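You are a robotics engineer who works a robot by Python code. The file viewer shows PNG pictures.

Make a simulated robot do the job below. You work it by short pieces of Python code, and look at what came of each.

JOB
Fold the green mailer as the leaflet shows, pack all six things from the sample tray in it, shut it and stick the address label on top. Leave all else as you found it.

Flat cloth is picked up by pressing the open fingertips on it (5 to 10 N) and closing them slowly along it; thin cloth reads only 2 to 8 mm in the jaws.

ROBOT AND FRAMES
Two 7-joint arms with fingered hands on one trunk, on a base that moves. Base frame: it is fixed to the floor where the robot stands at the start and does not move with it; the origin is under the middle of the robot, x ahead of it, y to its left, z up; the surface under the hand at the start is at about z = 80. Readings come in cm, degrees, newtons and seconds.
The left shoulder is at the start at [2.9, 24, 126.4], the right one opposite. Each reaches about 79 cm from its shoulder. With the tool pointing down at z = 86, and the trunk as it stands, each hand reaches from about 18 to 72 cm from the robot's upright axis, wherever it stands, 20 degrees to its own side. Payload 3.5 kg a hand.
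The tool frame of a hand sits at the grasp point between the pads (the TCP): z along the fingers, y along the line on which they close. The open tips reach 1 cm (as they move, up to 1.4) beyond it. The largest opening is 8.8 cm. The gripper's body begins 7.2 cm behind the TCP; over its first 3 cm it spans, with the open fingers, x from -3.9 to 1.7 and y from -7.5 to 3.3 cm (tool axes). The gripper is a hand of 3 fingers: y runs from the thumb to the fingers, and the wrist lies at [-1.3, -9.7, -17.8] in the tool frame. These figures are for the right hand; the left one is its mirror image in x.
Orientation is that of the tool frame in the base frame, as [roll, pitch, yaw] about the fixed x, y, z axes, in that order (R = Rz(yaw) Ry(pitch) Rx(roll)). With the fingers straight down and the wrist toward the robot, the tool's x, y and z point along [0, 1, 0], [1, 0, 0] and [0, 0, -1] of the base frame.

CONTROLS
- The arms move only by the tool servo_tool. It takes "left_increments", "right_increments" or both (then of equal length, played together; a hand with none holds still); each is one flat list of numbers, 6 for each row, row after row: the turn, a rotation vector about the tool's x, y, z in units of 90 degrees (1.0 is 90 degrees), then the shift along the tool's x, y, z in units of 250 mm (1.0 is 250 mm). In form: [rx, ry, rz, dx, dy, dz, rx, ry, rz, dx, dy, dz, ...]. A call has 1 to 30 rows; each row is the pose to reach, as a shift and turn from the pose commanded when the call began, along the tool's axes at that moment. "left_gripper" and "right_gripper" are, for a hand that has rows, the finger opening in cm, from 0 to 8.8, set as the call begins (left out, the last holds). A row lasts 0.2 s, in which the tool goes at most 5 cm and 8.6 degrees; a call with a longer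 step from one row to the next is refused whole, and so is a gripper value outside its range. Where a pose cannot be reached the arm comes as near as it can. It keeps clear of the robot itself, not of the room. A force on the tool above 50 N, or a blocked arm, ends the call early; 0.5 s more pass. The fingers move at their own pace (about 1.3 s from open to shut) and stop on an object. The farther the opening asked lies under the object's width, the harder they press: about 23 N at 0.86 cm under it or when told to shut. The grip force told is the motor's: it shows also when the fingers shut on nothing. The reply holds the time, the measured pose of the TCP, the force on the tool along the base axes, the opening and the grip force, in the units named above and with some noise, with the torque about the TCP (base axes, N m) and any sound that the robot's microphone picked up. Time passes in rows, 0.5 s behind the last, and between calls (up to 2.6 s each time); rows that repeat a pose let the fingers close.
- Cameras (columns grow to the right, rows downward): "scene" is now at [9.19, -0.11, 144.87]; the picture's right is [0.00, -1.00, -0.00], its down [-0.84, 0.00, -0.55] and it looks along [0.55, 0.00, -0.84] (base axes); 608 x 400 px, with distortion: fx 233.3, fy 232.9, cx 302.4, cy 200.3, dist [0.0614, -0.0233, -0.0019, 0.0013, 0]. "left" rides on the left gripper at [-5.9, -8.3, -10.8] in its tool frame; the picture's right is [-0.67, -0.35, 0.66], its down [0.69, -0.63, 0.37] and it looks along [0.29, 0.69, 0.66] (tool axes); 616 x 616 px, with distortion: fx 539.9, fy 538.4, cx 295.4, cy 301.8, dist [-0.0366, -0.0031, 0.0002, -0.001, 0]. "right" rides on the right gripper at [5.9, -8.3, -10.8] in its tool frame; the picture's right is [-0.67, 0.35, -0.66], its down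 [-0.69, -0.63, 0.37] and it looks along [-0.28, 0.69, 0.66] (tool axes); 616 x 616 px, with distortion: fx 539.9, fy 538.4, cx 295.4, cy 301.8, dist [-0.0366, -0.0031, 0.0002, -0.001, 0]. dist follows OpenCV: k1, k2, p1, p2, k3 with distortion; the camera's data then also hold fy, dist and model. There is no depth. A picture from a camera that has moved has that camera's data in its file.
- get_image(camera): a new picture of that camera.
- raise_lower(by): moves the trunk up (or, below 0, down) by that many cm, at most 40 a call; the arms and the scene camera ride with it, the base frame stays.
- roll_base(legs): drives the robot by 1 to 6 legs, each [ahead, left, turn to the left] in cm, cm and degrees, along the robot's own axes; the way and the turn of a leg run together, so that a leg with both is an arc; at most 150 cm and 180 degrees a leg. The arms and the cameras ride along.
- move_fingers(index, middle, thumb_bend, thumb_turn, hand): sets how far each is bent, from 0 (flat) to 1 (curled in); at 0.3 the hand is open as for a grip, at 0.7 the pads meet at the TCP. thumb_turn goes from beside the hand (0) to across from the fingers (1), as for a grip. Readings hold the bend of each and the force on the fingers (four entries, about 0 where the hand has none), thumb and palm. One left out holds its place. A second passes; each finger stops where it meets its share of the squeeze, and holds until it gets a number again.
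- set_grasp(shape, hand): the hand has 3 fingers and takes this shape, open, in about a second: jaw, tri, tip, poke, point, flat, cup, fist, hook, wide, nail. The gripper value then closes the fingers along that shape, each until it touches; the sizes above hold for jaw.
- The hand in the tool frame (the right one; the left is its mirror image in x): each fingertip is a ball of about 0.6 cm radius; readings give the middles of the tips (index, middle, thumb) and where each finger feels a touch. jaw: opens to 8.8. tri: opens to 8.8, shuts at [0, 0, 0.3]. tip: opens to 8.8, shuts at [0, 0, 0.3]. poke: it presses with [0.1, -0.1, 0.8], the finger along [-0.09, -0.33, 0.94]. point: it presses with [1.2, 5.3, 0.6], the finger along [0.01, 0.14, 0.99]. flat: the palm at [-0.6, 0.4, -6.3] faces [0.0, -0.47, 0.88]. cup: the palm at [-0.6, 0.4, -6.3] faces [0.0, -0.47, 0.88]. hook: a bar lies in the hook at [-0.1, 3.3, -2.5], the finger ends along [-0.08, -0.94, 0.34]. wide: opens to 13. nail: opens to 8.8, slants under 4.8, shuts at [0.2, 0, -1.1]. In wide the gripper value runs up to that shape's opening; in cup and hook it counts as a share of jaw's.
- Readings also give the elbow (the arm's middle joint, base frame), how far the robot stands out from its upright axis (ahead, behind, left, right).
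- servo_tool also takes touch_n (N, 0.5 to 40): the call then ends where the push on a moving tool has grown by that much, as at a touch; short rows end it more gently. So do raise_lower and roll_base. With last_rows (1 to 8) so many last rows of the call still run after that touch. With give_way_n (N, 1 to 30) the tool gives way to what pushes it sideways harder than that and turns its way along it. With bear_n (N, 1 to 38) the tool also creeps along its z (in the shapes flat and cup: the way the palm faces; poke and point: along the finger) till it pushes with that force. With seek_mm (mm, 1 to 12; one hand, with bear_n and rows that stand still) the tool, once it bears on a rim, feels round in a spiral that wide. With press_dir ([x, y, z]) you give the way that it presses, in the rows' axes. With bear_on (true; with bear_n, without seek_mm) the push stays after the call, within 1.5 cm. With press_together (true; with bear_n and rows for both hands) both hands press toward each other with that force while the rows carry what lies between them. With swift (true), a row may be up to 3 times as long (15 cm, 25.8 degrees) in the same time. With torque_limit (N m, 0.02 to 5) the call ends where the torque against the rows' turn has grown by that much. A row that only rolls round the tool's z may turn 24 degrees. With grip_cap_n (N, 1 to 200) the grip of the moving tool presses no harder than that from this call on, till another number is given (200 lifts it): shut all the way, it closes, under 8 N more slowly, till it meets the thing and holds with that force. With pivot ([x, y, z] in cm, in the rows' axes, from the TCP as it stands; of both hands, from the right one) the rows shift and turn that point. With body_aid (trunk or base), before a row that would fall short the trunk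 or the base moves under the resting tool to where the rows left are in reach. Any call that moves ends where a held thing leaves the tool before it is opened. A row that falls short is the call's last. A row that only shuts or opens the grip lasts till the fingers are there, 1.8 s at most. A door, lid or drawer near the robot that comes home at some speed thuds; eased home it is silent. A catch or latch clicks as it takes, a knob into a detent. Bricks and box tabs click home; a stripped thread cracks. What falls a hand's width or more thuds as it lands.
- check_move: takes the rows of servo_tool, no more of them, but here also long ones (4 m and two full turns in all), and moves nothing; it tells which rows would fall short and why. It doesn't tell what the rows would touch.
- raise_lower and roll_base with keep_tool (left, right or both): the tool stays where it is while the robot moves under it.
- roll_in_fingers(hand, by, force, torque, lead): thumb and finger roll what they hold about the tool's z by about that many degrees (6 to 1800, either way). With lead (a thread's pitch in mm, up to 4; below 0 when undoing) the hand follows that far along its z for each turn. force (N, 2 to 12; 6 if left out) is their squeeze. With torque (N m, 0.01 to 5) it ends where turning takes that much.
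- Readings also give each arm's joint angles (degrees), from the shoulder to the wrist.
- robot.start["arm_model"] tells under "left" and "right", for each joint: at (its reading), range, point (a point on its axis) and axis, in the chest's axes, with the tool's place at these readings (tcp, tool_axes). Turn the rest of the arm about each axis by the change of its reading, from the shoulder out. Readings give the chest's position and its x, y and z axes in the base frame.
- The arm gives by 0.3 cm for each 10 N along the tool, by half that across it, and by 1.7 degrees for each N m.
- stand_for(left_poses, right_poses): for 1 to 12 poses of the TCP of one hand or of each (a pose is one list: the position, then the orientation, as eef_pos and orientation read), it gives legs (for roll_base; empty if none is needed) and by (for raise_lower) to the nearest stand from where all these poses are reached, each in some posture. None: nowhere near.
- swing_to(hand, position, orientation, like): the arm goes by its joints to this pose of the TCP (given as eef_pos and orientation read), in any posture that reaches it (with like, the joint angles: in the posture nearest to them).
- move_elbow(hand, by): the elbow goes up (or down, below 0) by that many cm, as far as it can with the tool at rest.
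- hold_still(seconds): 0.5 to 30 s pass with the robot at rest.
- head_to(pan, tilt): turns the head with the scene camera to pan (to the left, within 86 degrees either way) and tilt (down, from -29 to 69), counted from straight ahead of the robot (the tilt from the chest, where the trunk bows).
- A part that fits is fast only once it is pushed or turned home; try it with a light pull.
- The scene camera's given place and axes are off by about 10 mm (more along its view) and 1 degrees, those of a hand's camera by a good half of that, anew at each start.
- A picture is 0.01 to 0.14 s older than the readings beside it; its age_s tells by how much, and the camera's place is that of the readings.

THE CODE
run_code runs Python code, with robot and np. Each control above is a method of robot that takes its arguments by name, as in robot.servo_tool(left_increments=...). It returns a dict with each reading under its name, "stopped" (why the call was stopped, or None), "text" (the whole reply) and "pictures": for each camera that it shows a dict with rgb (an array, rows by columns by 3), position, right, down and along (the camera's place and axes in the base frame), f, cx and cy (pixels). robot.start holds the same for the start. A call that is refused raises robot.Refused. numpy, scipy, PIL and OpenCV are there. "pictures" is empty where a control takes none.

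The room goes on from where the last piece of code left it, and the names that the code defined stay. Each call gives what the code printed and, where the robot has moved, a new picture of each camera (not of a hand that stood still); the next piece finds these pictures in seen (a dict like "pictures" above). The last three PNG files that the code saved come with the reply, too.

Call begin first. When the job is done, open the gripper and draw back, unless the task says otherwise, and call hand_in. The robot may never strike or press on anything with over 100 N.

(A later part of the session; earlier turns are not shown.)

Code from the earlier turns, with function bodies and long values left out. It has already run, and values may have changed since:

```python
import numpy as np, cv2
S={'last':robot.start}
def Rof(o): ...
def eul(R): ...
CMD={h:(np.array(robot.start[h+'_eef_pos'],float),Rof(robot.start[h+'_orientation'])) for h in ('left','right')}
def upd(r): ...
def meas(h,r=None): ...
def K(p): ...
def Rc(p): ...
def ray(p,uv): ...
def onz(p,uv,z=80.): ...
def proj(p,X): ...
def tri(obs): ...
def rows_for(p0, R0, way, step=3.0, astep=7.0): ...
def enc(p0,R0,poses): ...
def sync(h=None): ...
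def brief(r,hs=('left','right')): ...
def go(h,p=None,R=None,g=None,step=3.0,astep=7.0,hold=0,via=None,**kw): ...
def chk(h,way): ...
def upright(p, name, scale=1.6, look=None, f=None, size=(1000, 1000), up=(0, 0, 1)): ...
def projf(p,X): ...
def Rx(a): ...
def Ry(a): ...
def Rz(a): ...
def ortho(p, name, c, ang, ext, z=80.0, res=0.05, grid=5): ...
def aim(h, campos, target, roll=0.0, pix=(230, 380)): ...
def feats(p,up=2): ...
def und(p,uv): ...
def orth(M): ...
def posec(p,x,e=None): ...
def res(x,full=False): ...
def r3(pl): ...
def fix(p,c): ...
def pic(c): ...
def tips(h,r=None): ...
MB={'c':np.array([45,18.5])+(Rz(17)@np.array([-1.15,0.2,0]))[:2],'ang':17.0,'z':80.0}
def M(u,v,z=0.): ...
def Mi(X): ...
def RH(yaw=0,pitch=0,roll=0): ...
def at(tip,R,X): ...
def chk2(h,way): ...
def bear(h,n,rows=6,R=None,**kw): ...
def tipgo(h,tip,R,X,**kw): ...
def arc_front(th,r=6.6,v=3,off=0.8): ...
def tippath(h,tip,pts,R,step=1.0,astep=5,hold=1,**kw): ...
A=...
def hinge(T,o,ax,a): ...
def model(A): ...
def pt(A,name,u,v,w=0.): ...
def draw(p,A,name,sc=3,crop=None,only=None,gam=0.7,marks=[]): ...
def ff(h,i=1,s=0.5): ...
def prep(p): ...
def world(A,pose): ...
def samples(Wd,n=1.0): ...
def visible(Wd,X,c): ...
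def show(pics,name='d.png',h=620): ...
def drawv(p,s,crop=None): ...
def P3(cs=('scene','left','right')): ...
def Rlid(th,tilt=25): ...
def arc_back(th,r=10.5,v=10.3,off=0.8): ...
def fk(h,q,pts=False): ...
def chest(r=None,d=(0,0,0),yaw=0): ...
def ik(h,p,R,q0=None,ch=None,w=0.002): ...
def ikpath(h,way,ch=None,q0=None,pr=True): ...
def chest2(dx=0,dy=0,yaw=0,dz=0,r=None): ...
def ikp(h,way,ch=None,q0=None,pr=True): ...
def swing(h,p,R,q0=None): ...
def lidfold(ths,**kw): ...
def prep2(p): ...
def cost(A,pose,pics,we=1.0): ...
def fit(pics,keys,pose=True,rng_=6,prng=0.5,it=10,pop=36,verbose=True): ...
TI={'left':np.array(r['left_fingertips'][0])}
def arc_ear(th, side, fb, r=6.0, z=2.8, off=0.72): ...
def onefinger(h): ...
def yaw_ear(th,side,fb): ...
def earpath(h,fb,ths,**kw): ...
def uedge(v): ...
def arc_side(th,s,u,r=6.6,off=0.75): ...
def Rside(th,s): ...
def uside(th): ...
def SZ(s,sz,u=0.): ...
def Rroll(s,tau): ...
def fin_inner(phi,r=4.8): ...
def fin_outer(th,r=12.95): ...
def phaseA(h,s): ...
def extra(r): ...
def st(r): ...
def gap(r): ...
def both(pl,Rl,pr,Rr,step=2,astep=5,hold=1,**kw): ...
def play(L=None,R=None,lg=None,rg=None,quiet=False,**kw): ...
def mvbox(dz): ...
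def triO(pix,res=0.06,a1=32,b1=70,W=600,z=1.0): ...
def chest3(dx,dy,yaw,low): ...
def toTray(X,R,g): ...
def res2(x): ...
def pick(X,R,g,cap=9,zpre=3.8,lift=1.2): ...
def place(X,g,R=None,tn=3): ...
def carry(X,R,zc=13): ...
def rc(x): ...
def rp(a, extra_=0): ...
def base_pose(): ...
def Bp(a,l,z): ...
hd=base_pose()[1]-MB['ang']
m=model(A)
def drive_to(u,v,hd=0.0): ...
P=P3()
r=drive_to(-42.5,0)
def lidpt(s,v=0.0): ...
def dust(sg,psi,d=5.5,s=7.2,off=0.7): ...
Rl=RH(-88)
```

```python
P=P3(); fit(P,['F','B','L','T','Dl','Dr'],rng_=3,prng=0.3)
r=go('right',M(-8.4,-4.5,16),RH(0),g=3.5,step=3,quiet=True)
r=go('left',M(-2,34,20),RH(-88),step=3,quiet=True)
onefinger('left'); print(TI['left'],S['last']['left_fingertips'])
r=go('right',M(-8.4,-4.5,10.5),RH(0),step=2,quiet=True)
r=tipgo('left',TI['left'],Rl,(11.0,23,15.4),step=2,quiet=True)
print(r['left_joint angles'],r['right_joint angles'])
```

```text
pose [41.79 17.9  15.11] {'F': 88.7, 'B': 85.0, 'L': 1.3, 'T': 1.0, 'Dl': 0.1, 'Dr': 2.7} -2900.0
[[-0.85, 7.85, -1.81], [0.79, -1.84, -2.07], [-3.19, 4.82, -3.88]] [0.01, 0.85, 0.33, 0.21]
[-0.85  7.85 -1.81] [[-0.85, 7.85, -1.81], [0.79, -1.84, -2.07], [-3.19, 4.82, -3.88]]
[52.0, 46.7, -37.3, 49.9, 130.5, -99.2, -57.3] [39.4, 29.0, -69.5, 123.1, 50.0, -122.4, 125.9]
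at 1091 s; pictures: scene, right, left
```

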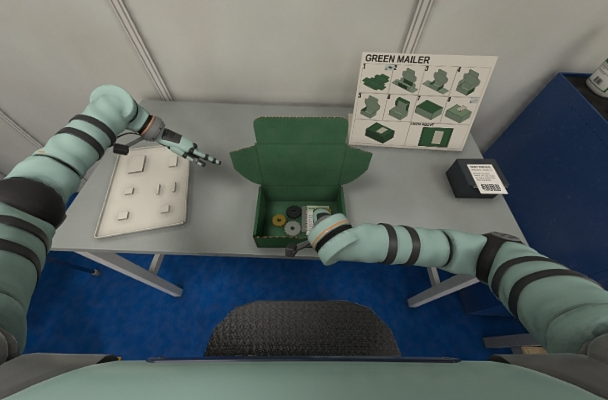

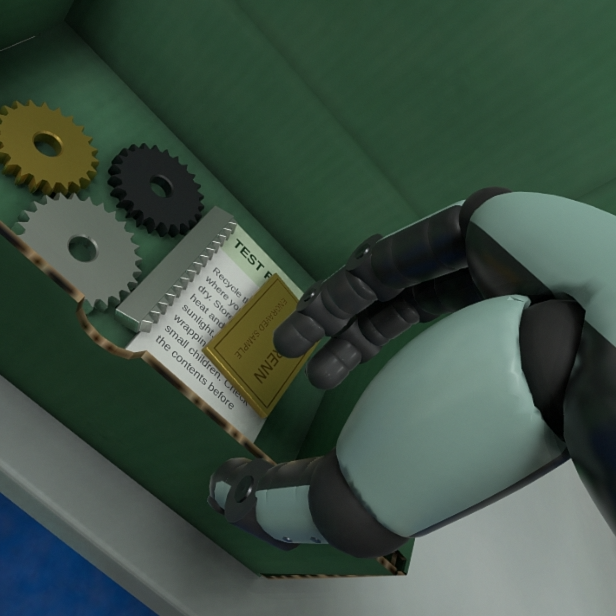

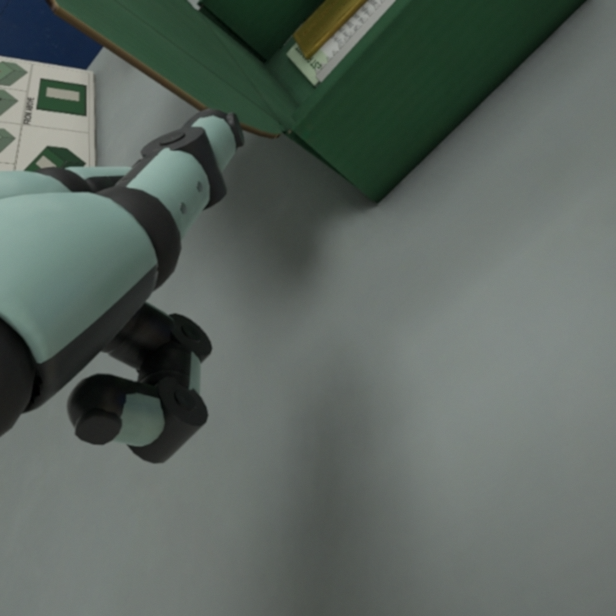

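```python
r=robot.move_fingers(hand='left',thumb_turn=1.0,thumb_bend=0.3); upd(r); print(r['left_fingertips'])
TI['left']=np.array(r['left_fingertips'][0])
r=go('right',M(-8.33,-4.5,6.0),RH(0),step=1.0,touch_n=4,quiet=True); print(r['stopped'])
r=go('right',g=0,hold=7,grip_cap_n=15,quiet=True)
print(r['right_contact_force'],r['right_finger forces'],r['right_grip_width'])
r=bear('right',6)
print(r['right_contact_force'],r['right_mean force'],r['right_finger forces'],Mi(meas('right')[0]))
r=tipgo('left',TI['left'],Rl,(11.0,17.0,15.4),step=1.5,quiet=True)
```

```text
[[-0.84, 8.01, -1.89], [0.81, -0.55, -4.91], [-3.91, -1.04, -0.29]]
None
[2.0, 0.2, 0.2] [12.2, 3.9, 0.1, 0.1, 14.8, 0.1] 0.0
R pos [35.01, 11.18, 86.04] ori [-179.8, -0.4, 105.2] F [1.3, 0.8, 6.5] w 0.0 gf 15.0
[1.3, 0.8, 6.5] [0.54, -0.18, 5.43] [12.4, 4.2, 0.1, 0.0, 15.6, 0.1] [-8.3  -4.72  6.04]
at 1101 s; pictures: scene, right, left
```

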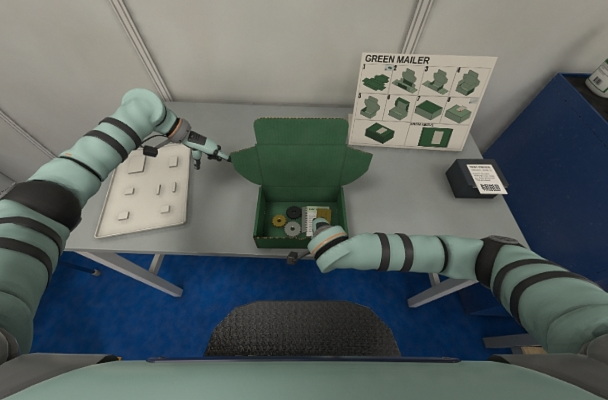

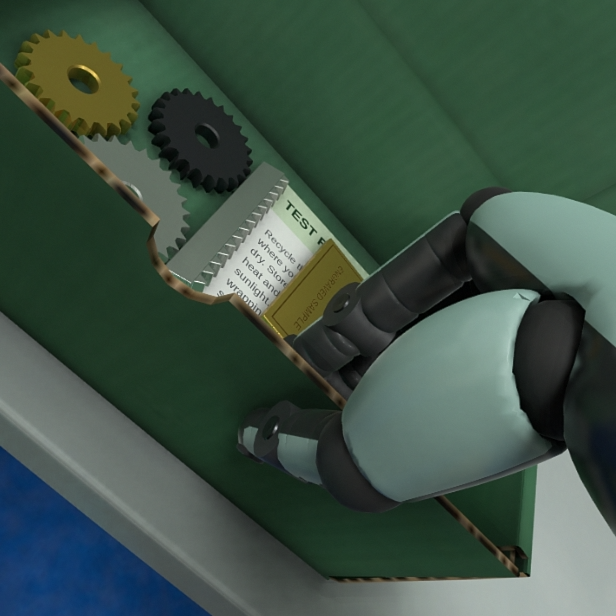

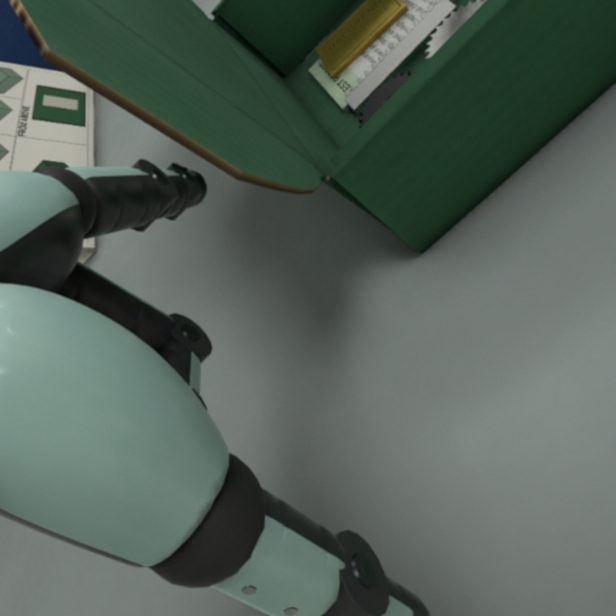

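```python
r=tippath('left',TI['left'],[dust(1,a,d=5.5) for a in range(0,71,10)],Rl,step=0.7,quiet=True)
print(r['stopped'],r['left_contact_force'],r['left_finger forces'],r['right_contact_force'])
P=P3(); A['Dl']=55; A['L']=12
fit(P,['B','L','Dl'],pose=False,rng_=12); show(P,'d.png')
```

```text
None [2.2, 4.5, 0.8] [4.2, 0.0, 0.1, 0.0, 0.0, 0.0] [-0.9, -2.5, 6.1]
pose [41.79 17.9  15.11] {'B': 95.0, 'L': 13.2, 'Dl': 21.4} -1278.8
at 1104 s; pictures: scene, left
```

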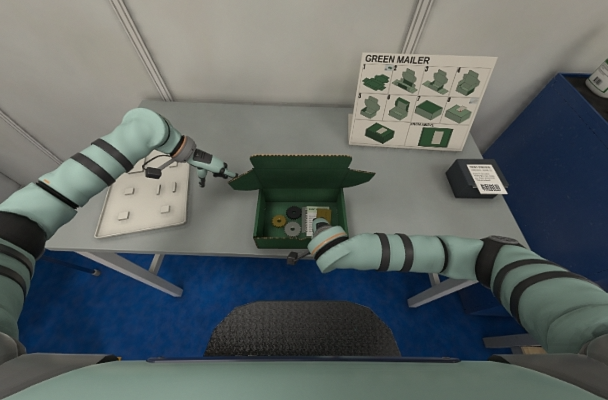

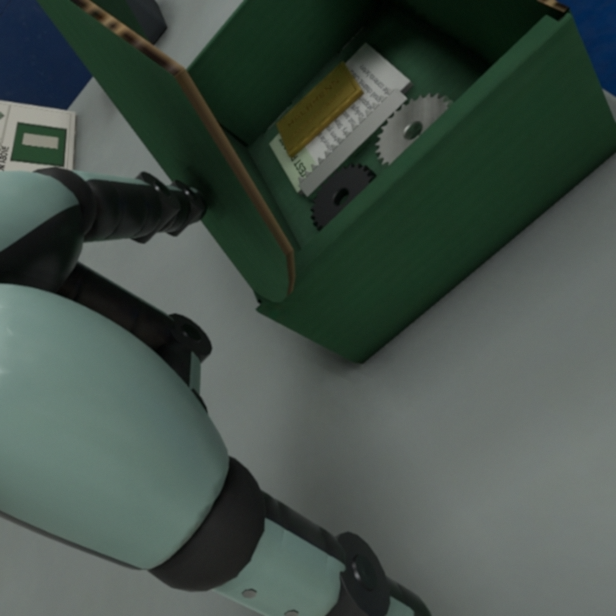

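```python
r=tippath('left',TI['left'],[dust(1,a,d=5.5) for a in range(60,-1,-10)]+[(11.5,18,15.4),(11.5,24,15.4)],Rl,step=0.9,quiet=True)
print(r['stopped'],r['left_contact_force'],r['right_contact_force'])
P=P3(); A['Dl']=5; A['L']=5; A['B']=87
fit(P,['B','L','Dl','Dr','T'],pose=True,rng_=6); show(P,'d.png')
```

```text
None [-0.3, -0.1, 0.2] [-2.6, -1.3, 5.7]
pose [40.45 18.4  19.95] {'B': 85.6, 'L': 14.5, 'Dl': 23.7, 'Dr': 1.9, 'T': 3.8} -1158.8
at 1111 s; pictures: scene, left, d.png
```

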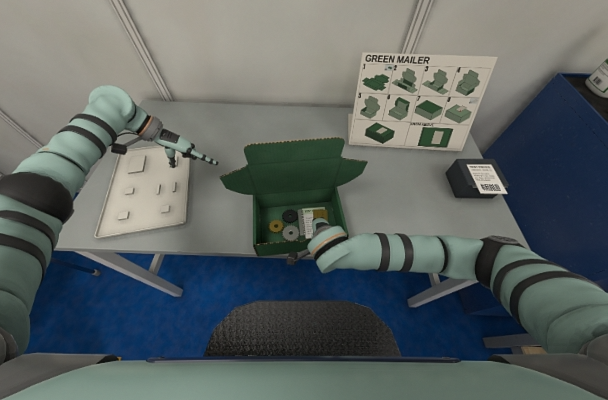

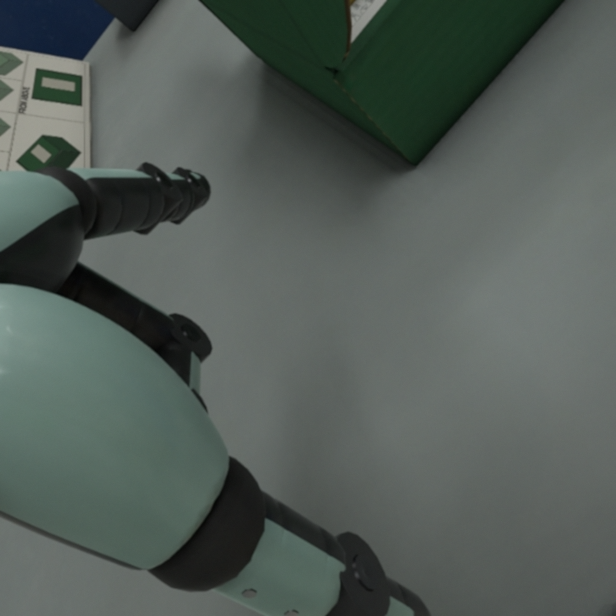

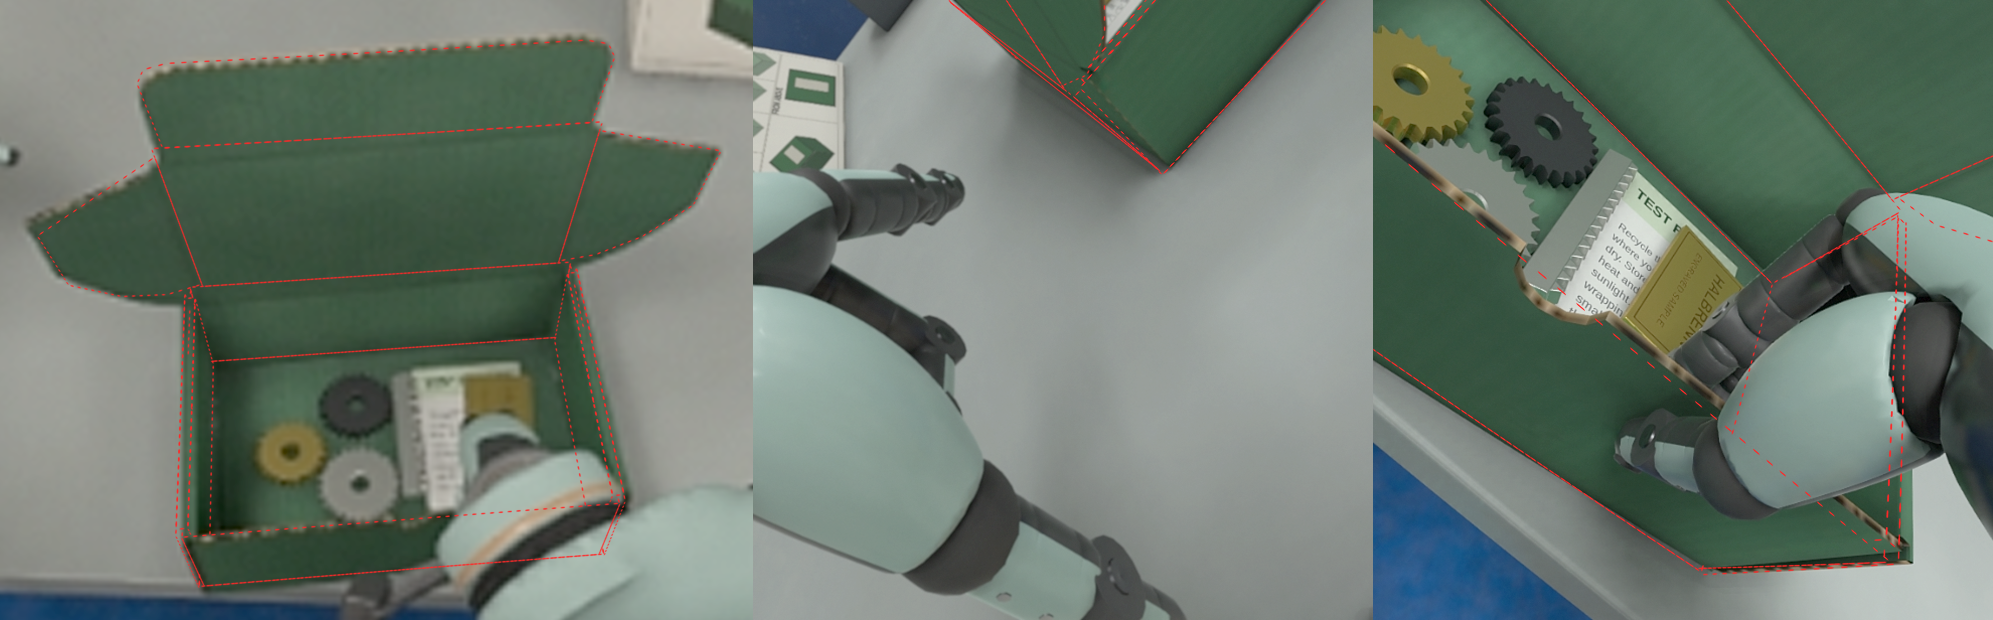

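```python
sync()
p0,R0=CMD['right']
r=go('right',p0+np.array([0,0,0.15]),R0,quiet=True)
r=go('right',g=3.0,hold=4,grip_cap_n=200,quiet=True)
r=go('right',p0+np.array([0,0,7]),R0,step=1.5,quiet=True)
r=go('right',M(-15,-14,16),RH(25),step=3,quiet=True)
r=go('left',M(-6,30,16),RH(-70),step=3,quiet=True)
onefinger('right'); r=robot.move_fingers(hand='right',thumb_turn=1.0,thumb_bend=0.3); upd(r); print(r['right_fingertips']); TI['right']=np.array(r['right_fingertips'][0])
P=P3(); fit(P,['F','B','L','Dl','Dr','T'],pose=True,rng_=4); show(P,'d.png')
RL,RR=RH(-40),RH(35)
chk2('left',[(at(TI['left'],RL,M(*X)),RL) for X in [(-12,14,13),(-11,11,5.5),(-6,11,5.5)]])
chk2('right',[(at(TI['right'],RR,M(*X)),RR) for X in [(-13,-12,13),(-13,-11,5.5),(-6,-11,5.5)]])
```

```text
R pos [32.3, 3.15, 95.12] ori [-179.7, 0.0, 126.8] F [1.0, -0.4, 0.6] w 2.87 gf 0.0
  >> right hand out of reach, approached as far as the arm can: row 4 (row 4: joint 4 at its end (1 is at the shoulder); short by 0.9 cm and 2.0 degrees)
[[0.99, 8.11, -1.98], [-0.82, -1.8, -1.99], [3.41, 4.79, -3.96]] [0.0, 0.85, 0.33, 0.15]
[[0.99, 8.09, -2.08], [-0.81, -1.37, -3.88], [5.39, -1.22, -0.96]]
pose [40.45 18.17 21.8 ] {'F': 89.3, 'B': 84.3, 'L': 15.0, 'Dl': 16.7, 'Dr': 10.2, 'T': 6.6} -1833.4
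left hand would fall short: row 1 (row 1: joint 4 at its end (1 is at the shoulder); short by 4.8 cm and 9.0 degrees; another posture of the arm reaches the last pose; with body_aid the robot looks for a place from which the rows are in reach)
right hand would fall short: row 1 (row 1: the arm would meet the robot's body; short by 6.4 cm and 13.0 degrees; another posture of the arm reaches the last pose; with body_aid the robot looks for a place from which the rows are in reach)
at 1126 s; pictures: scene, right, left, d.png
```

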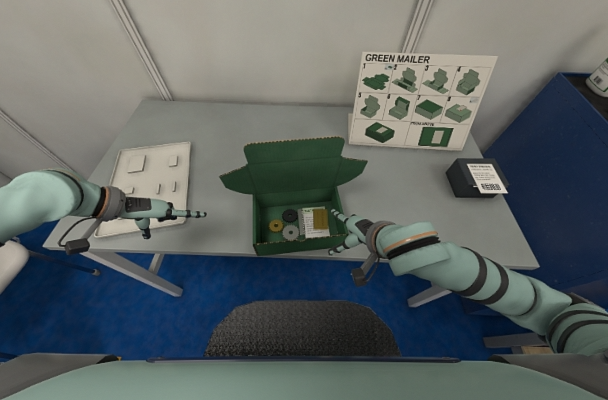

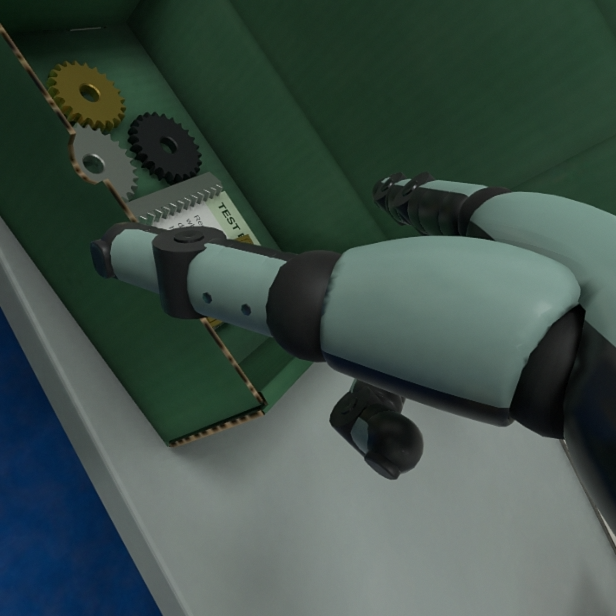

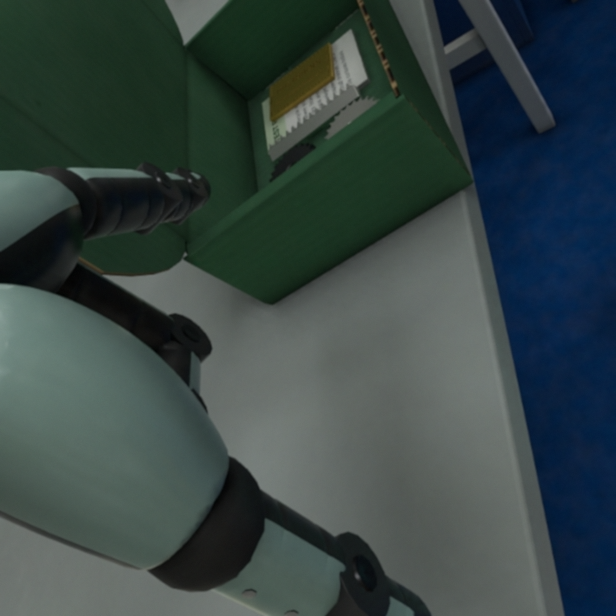

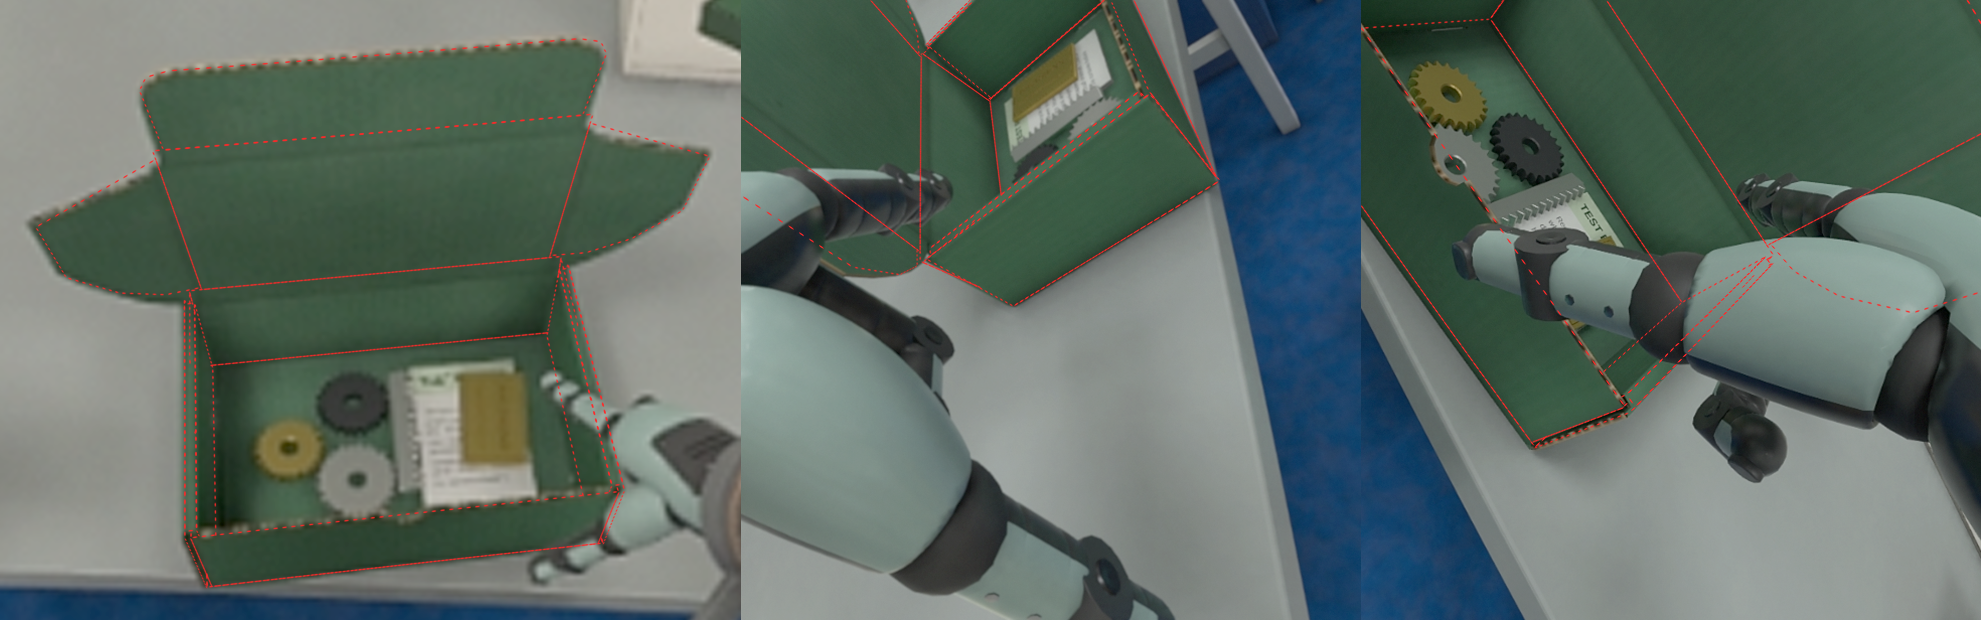

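```python
MBact=dict(MB)
cl=M(-8.2,11,5); cr=M(-8.2,-11,5)
MB['c']=np.array([41.79,17.9])+2.5*np.array([np.cos(np.radians(15.1)),np.sin(np.radians(15.1))]); MB['ang']=15.1
print(Mi(cl),Mi(cr))
r=drive_to(-55,0)
r=robot.move_fingers(hand='right',thumb_turn=1.0,thumb_bend=0.3); upd(r); print(r['right_fingertips'],r['right_bend'],r['left_fingertips'],r['left_bend'])
print([Mi(t).round(1) for t in tips('left')],[Mi(t).round(1) for t in tips('right')])
RL,RR=RH(-35),RH(35)
chk2('left',[(at(TI['left'],RL,M(*X)),RL) for X in [(-17,13,11),(-16,10.5,5.5),(-8.5,10.5,5.5)]])
chk2('right',[(at(TI['right'],RR,M(*X)),RR) for X in [(-16,-12,11),(-14,-10.5,5.5),(-8.5,-10.5,5.5)]])
```

```text
[-13.15  10.58   5.  ] [-10.59 -11.27   5.  ]
robot at [-55.4  -0.4] hd 0.1 None
[[0.99, 8.09, -2.08], [-0.86, -0.6, -4.81], [-0.01, -4.98, 0.03]] [0.0, 1.0, 0.3, 0.98] [[-1.01, 7.96, -1.77], [0.81, -0.55, -4.91], [0.0, -5.0, 0.09]] [0.01, 1.0, 0.31, 0.97]
[array([-19.2,  22.9,  17.7]), array([-21.2,  31.4,  20.8]), array([-23.8,  35.1,  15.9])] [array([-17.9,  -7.3,  17.1]), array([-25.3, -12.2,  19.9]), array([-29.7, -13.1,  15.1])]
every row is in reach
every row is in reach
at 1128 s; pictures: scene, right, left
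```

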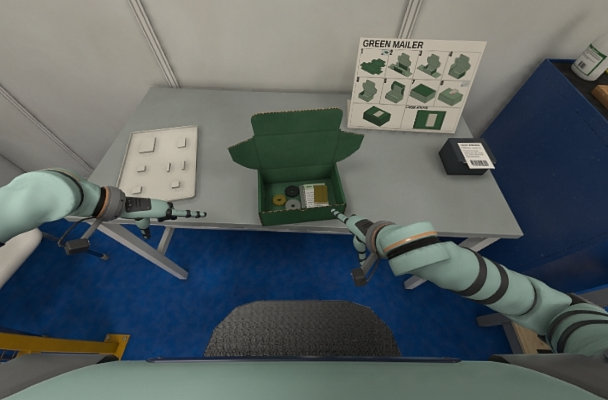

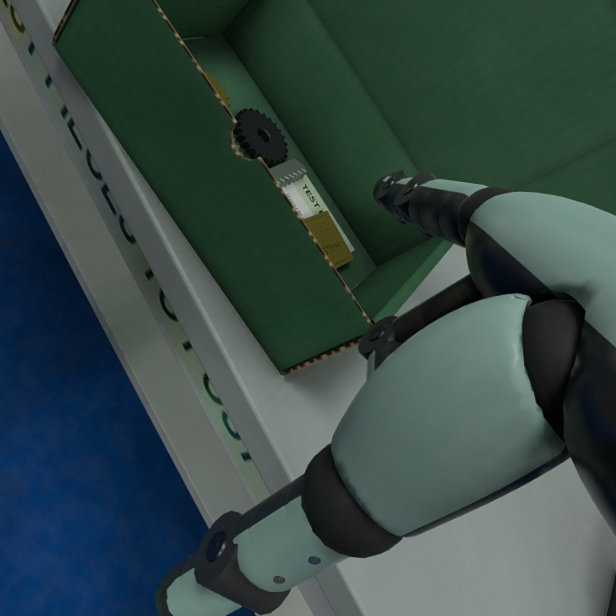

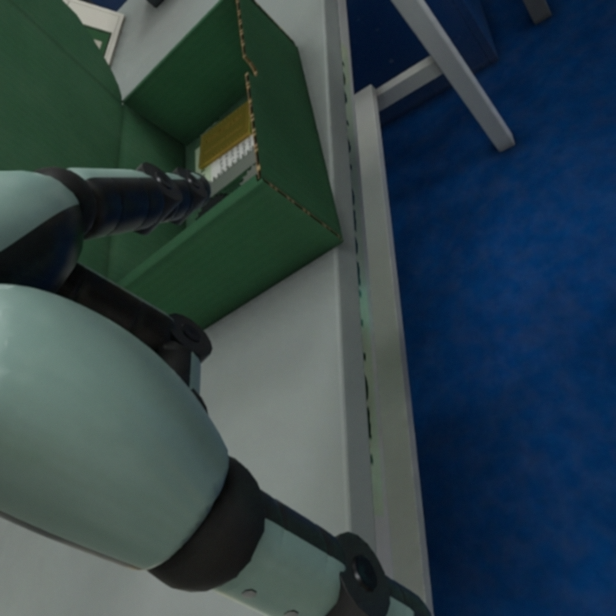

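```python
TI['left']=np.array([-1.0,8.02,-1.9]); TI['right']=np.array([1.0,8.05,-2.0])
def two(XL,XR,RL,RR,step=2,astep=5,hold=1,**kw):
    return both(at(TI['left'],RL,M(*XL)),RL,at(TI['right'],RR,M(*XR)),RR,step=step,astep=astep,hold=hold,quiet=True,**kw)
r=two((-17,12,11),(-16,-11,11),RL,RR,step=2.5,astep=6)
r=two((-15,10.3,4.8),(-13,-10.8,4.8),RL,RR,step=2)
r=two((-11.5,10.3,4.8),(-11.5,-10.8,4.8),RL,RR,step=0.6,hold=0); print(r['left_contact_force'],r['right_contact_force'])
r=two((-8.9,10.3,4.8),(-8.9,-10.8,4.8),RL,RR,step=0.5,hold=1); print(r['left_contact_force'],r['right_contact_force'],r['left_finger forces'],r['right_finger forces'])
r=two((-12,12,6),(-12,-12,6),RL,RR,step=1.5,hold=0)
r=two((-12,22,17),(-12,-22,17),RL,RR,step=2.5)
P=P3(); A.update(Dl=22,Dr=3,T=3,B=85.5); fit(P,['F','B','L','Dl','Dr','T'],pose=True,rng_=4,prng=0.7); show(P,'d.png')
```

```text
[-3.1, -0.3, 1.3] [0.8, -0.6, 0.3]
[-1.1, 0.2, 0.4] [-1.3, -0.4, 1.9] [1.2, 0.0, 0.0, 0.0, 0.0, 0.0] [1.3, 0.1, 0.0, 0.1, 0.0, 0.1]
pose [43.96 19.4  15.86] {'F': 92.0, 'B': 84.6, 'L': 15.8, 'Dl': 9.3, 'Dr': 3.4, 'T': -0.9} -1974.7
at 1138 s; pictures: scene, right, left, d.png
```

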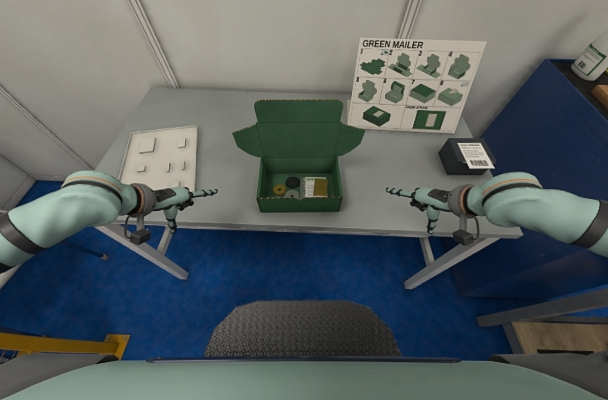

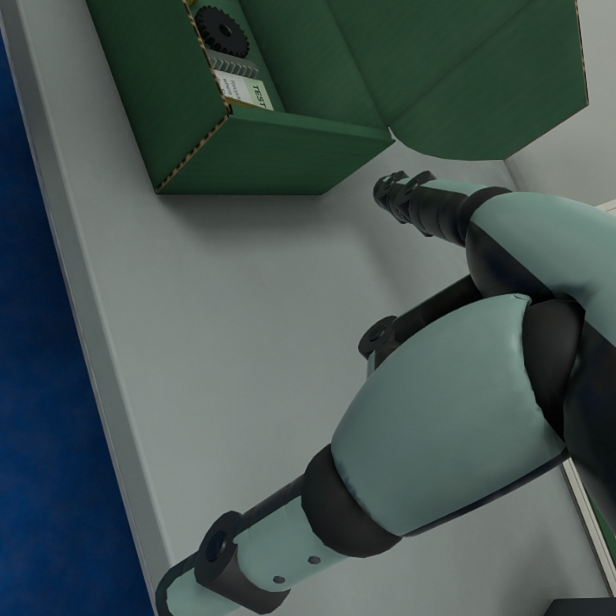

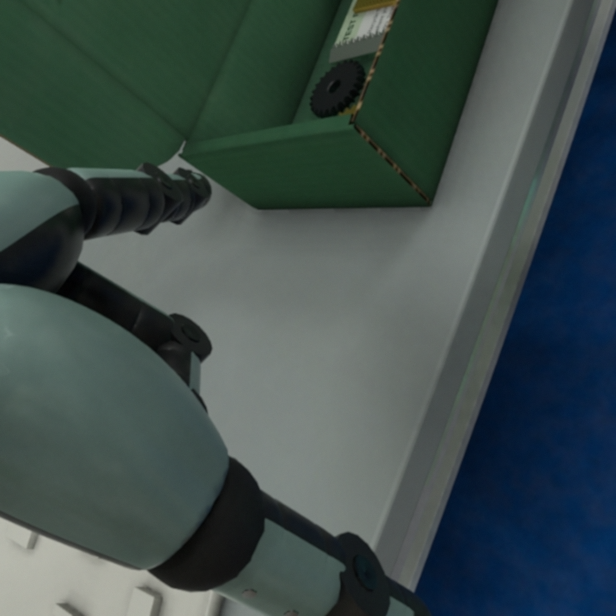

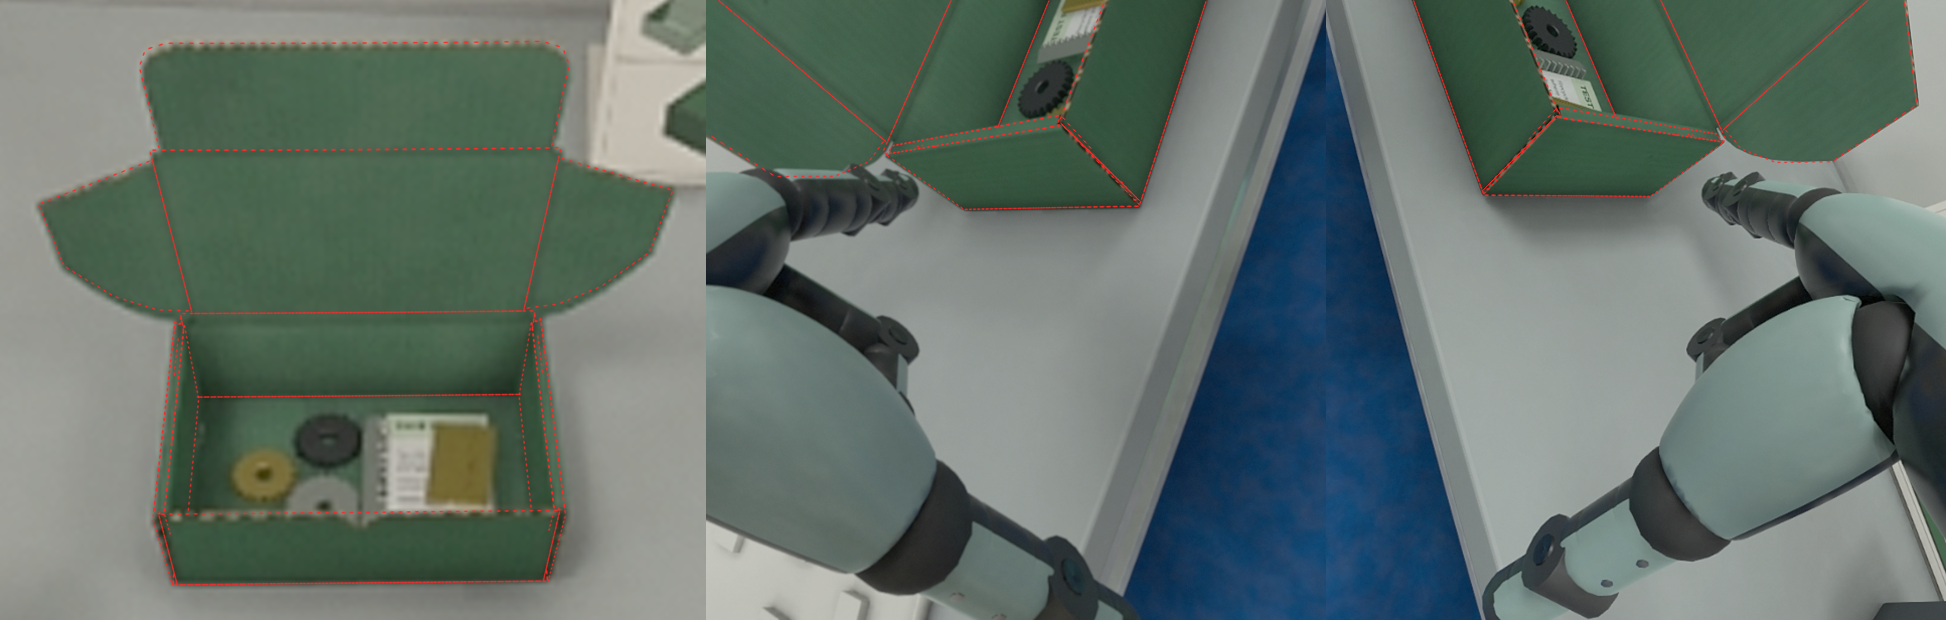

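```python
LID=dict(H=lidpt(0).copy(),es=(lidpt(10)-lidpt(0))/10)
print(LID)
def dtip(sg,psi,yaw=20,ell=2.4,s=10.0,out=0.0,du=0.0):
    es=LID['es']; n=np.array([-es[2],0,es[0]]); vv=np.array([0,sg,0.])
    c,s_=np.cos(np.radians(psi)),np.sin(np.radians(psi))
    cy,sy=np.cos(np.radians(yaw)),np.sin(np.radians(yaw))
    Hh=LID['H']+s*es+11.55*vv
    dirf=s_*n+c*vv; nor=-c*n+s_*vv
    if psi<=70:
        f=np.array([cy*0.88,-sg*sy*0.88,-0.47]); nf=np.array([sy,sg*cy,0])
        X=Hh+7.05*dirf+0.72*nf+ell*f
    else:
        X0=dtip(sg,70,20,ell,s)-Hh
        d70=np.sin(np.radians(70))*n+np.cos(np.radians(70))*vv
        X=Hh+(X0@d70)*dirf+(X0@es)*es+0.68*nor
    return X+out*vv+np.array([du,0,0])
for a in (5,20,45,70,71,90,116): print(a,dtip(1,a).round(2))
RL,RR=RH(-20),RH(20)
chk2('left',[(at(TI['left'],RL,M(*X)),RL) for X in [dtip(1,9,out=3),dtip(1,45),dtip(1,70)]])
r=two(dtip(1,9,out=3.5,du=-6),dtip(-1,3,out=3.5,du=-6),RL,RR,step=2.5)
r=two(dtip(1,9,out=3.5),dtip(-1,3,out=3.5),RL,RR,step=2)
r=two(dtip(1,9,out=0.6),dtip(-1,3,out=0.6),RL,RR,step=0.8)
print(r['left_contact_force'],r['right_contact_force'],r['left_finger forces'],r['right_finger forces'])
```

```text
{'H': array([8.96, 0.  , 8.16]), 'es': array([-0.18,  0.  ,  0.98])}
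5 [ 8.78 18.53 16.76]
20 [ 7.01 18.13 16.44]
45 [ 4.48 16.49 15.97]
70 [ 2.87 13.92 15.67]
71 [ 2.84 13.87 15.67]
90 [ 2.34 12.23 15.58]
116 [ 2.57  9.9  15.62]
every row is in reach
[-0.4, 0.0, -0.3] [-0.8, -0.9, -0.2] [0.0, 0.1, 0.0, 0.0, 0.0, 0.0] [0.0, 0.1, 0.1, 0.0, 0.1, 0.0]
at 1143 s; pictures: scene, right, left
```

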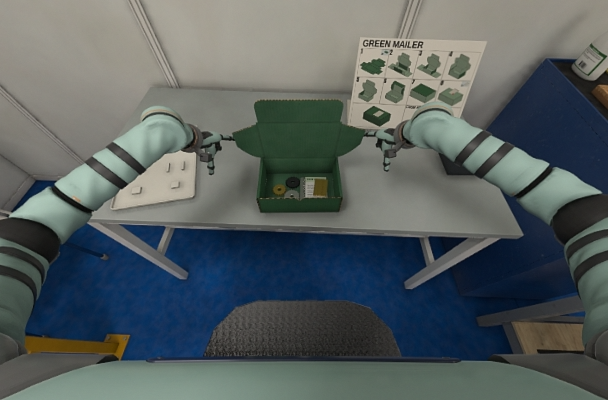

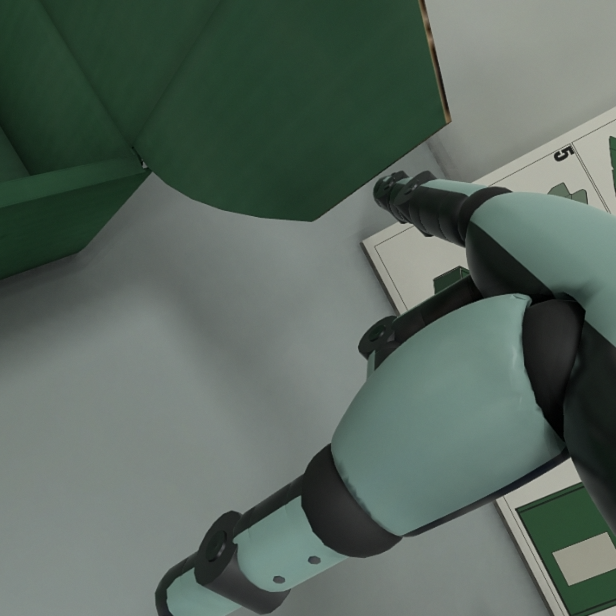

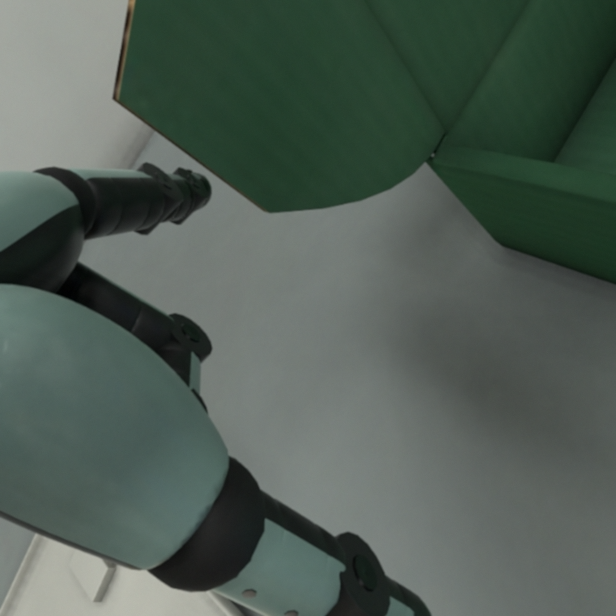

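```python
def path2(seq,step=0.6,astep=4,hold=1,**kw):
    # seq: list of (XL,yawL,XR,yawR) tip targets in M (yaw may be a matrix); starts at the commanded pose
    from scipy.spatial.transform import Rotation as Ro, Slerp
    cur={hh:(CMD[hh][0]+CMD[hh][1]@TI[hh],CMD[hh][1]) for hh in ('left','right')}
    out={'left':[],'right':[]}
    for XL,yl,XR,yr in seq:
        tg={}
        for hh,X,y in (('left',XL,yl),('right',XR,yr)):
            tg[hh]=(cur[hh][0] if X is None else M(*X), cur[hh][1] if y is None else (y if np.ndim(y)==2 else RH(y)))
        n=1
        for hh in tg:
            ang=np.degrees(Ro.from_matrix(cur[hh][1].T@tg[hh][1]).magnitude())
            n=max(n,int(np.ceil(np.linalg.norm(tg[hh][0]-cur[hh][0])/step-1e-6)),int(np.ceil(ang/astep-1e-6)))
        for hh in tg:
            sl=Slerp([0,1],Ro.from_matrix([cur[hh][1],tg[hh][1]]))
            for i in range(1,n+1):
                Rm=sl(i/n).as_matrix(); X=cur[hh][0]+(tg[hh][0]-cur[hh][0])*i/n
                out[hh].append((X-Rm@TI[hh],Rm))
        cur=tg
    for hh in out: out[hh]+= [out[hh][-1]]*hold
    N=len(out['left']); r=None
    for i in range(0,N,30):
        r=play(L=out['left'][i:i+30],R=out['right'][i:i+30],quiet=True,**kw)
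        if r['stopped']: print('STOP',r['stopped']); break
    return r
def F2(r):
    print('FL',(np.array(r['left_contact_force'])@Rz(MB['ang'])).round(1),r['left_finger forces'][0],'FR',(np.array(r['right_contact_force'])@Rz(MB['ang'])).round(1),r['right_finger forces'][0],
          'tips',Mi(tips('left')[0]).round(2),Mi(tips('right')[0]).round(2))
    extra(r)
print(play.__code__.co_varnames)
seq=[(dtip(1,9,out=0.15),-20,dtip(-1,5,out=0.15),20)]+[(dtip(1,a),-20,dtip(-1,a),20) for a in (15,25,35,45)]
r=path2(seq,step=0.4); F2(r)
P=P3(); A.update(Dl=45,Dr=45); fit(P,['B','L','Dl','Dr'],pose=True,rng_=8,prng=0.4); show(P,'d.png')
```

```text
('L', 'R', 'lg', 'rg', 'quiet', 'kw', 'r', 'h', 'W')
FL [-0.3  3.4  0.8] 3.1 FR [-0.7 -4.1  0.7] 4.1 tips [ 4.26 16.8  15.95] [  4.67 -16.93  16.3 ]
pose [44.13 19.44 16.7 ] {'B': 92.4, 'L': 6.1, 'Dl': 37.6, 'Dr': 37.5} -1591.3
at 1147 s; pictures: scene, right, left, d.png
```

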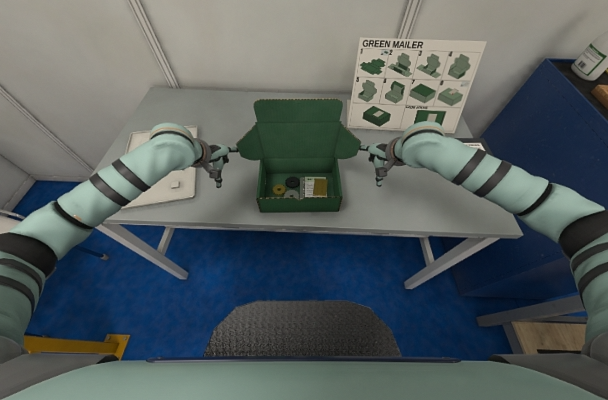

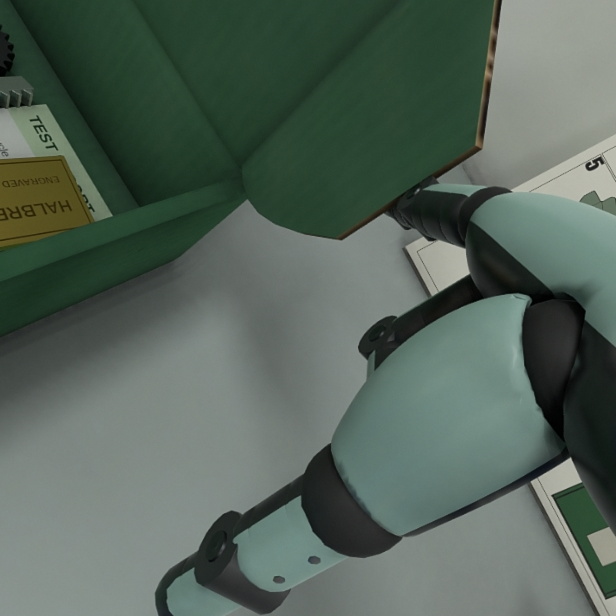

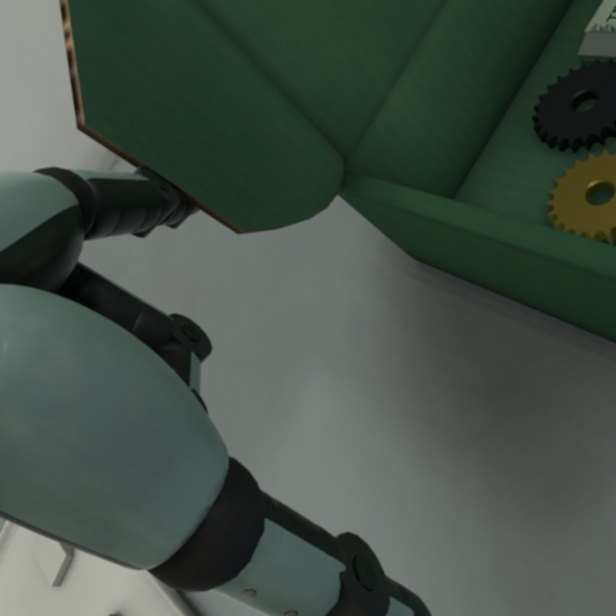

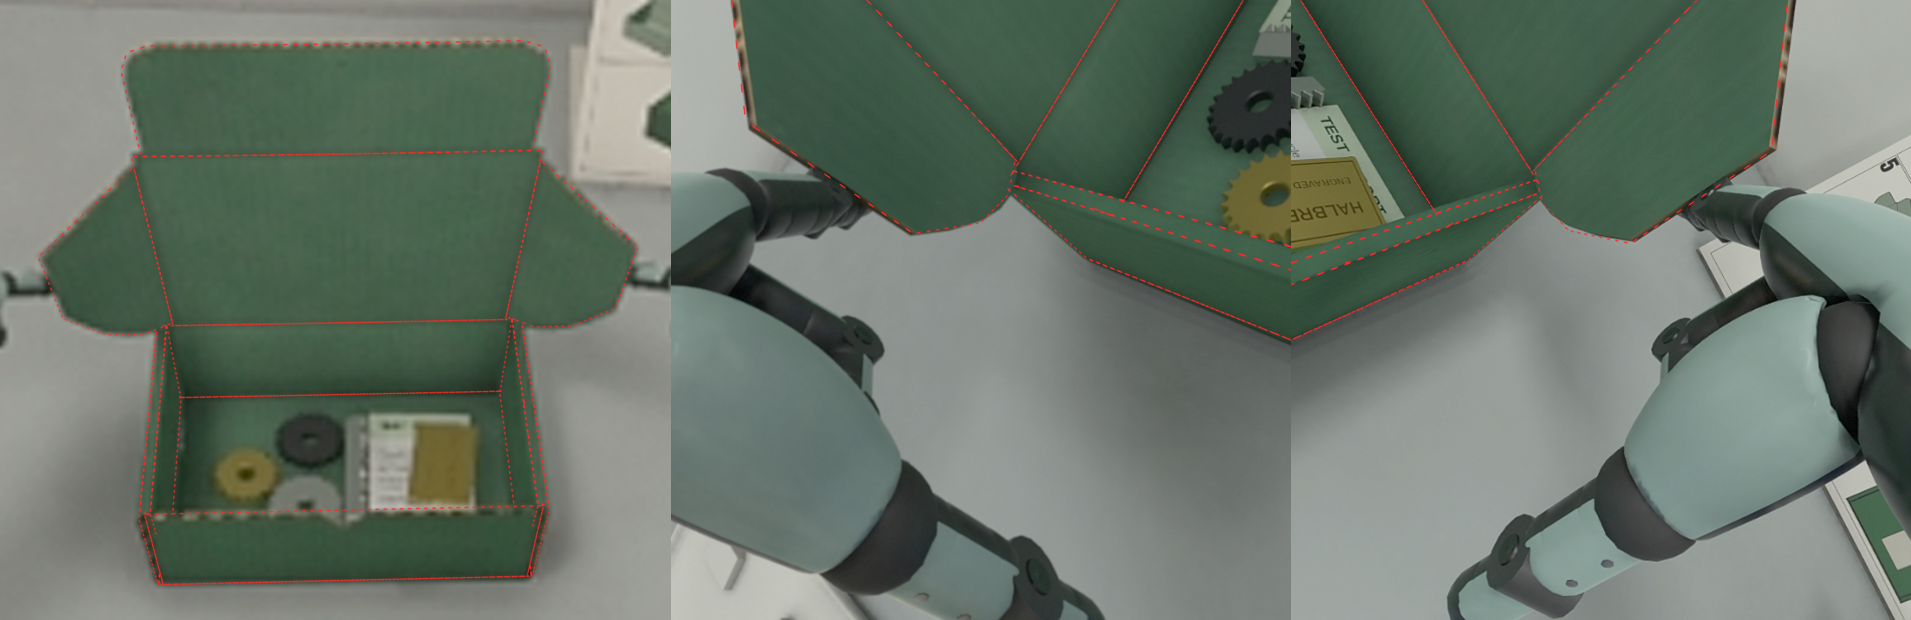

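```python
seq=[(dtip(1,a,out=-0.2,du=0.2),-y,dtip(-1,a,out=-0.2,du=0.2),y) for a,y in ((55,20),(63,20),(70,20),(80,26),(90,34))]
r=path2(seq,step=0.45); F2(r)
P=P3(); A.update(Dl=88,Dr=88); fit(P,['B','L','Dl','Dr'],pose=True,rng_=8,prng=0.3); show(P,'d.png')
```

```text
FL [0.4 2.8 1.4] 2.4 FR [-0.8 -2.3 -0.4] 2.3 tips [ 2.55 12.47 15.1 ] [  2.98 -12.31  15.7 ]
pose [44.26 19.38 17.56] {'B': 92.1, 'L': 4.1, 'Dl': 86.2, 'Dr': 89.4} -1600.8
at 1150 s; pictures: scene, right, left, d.png
```

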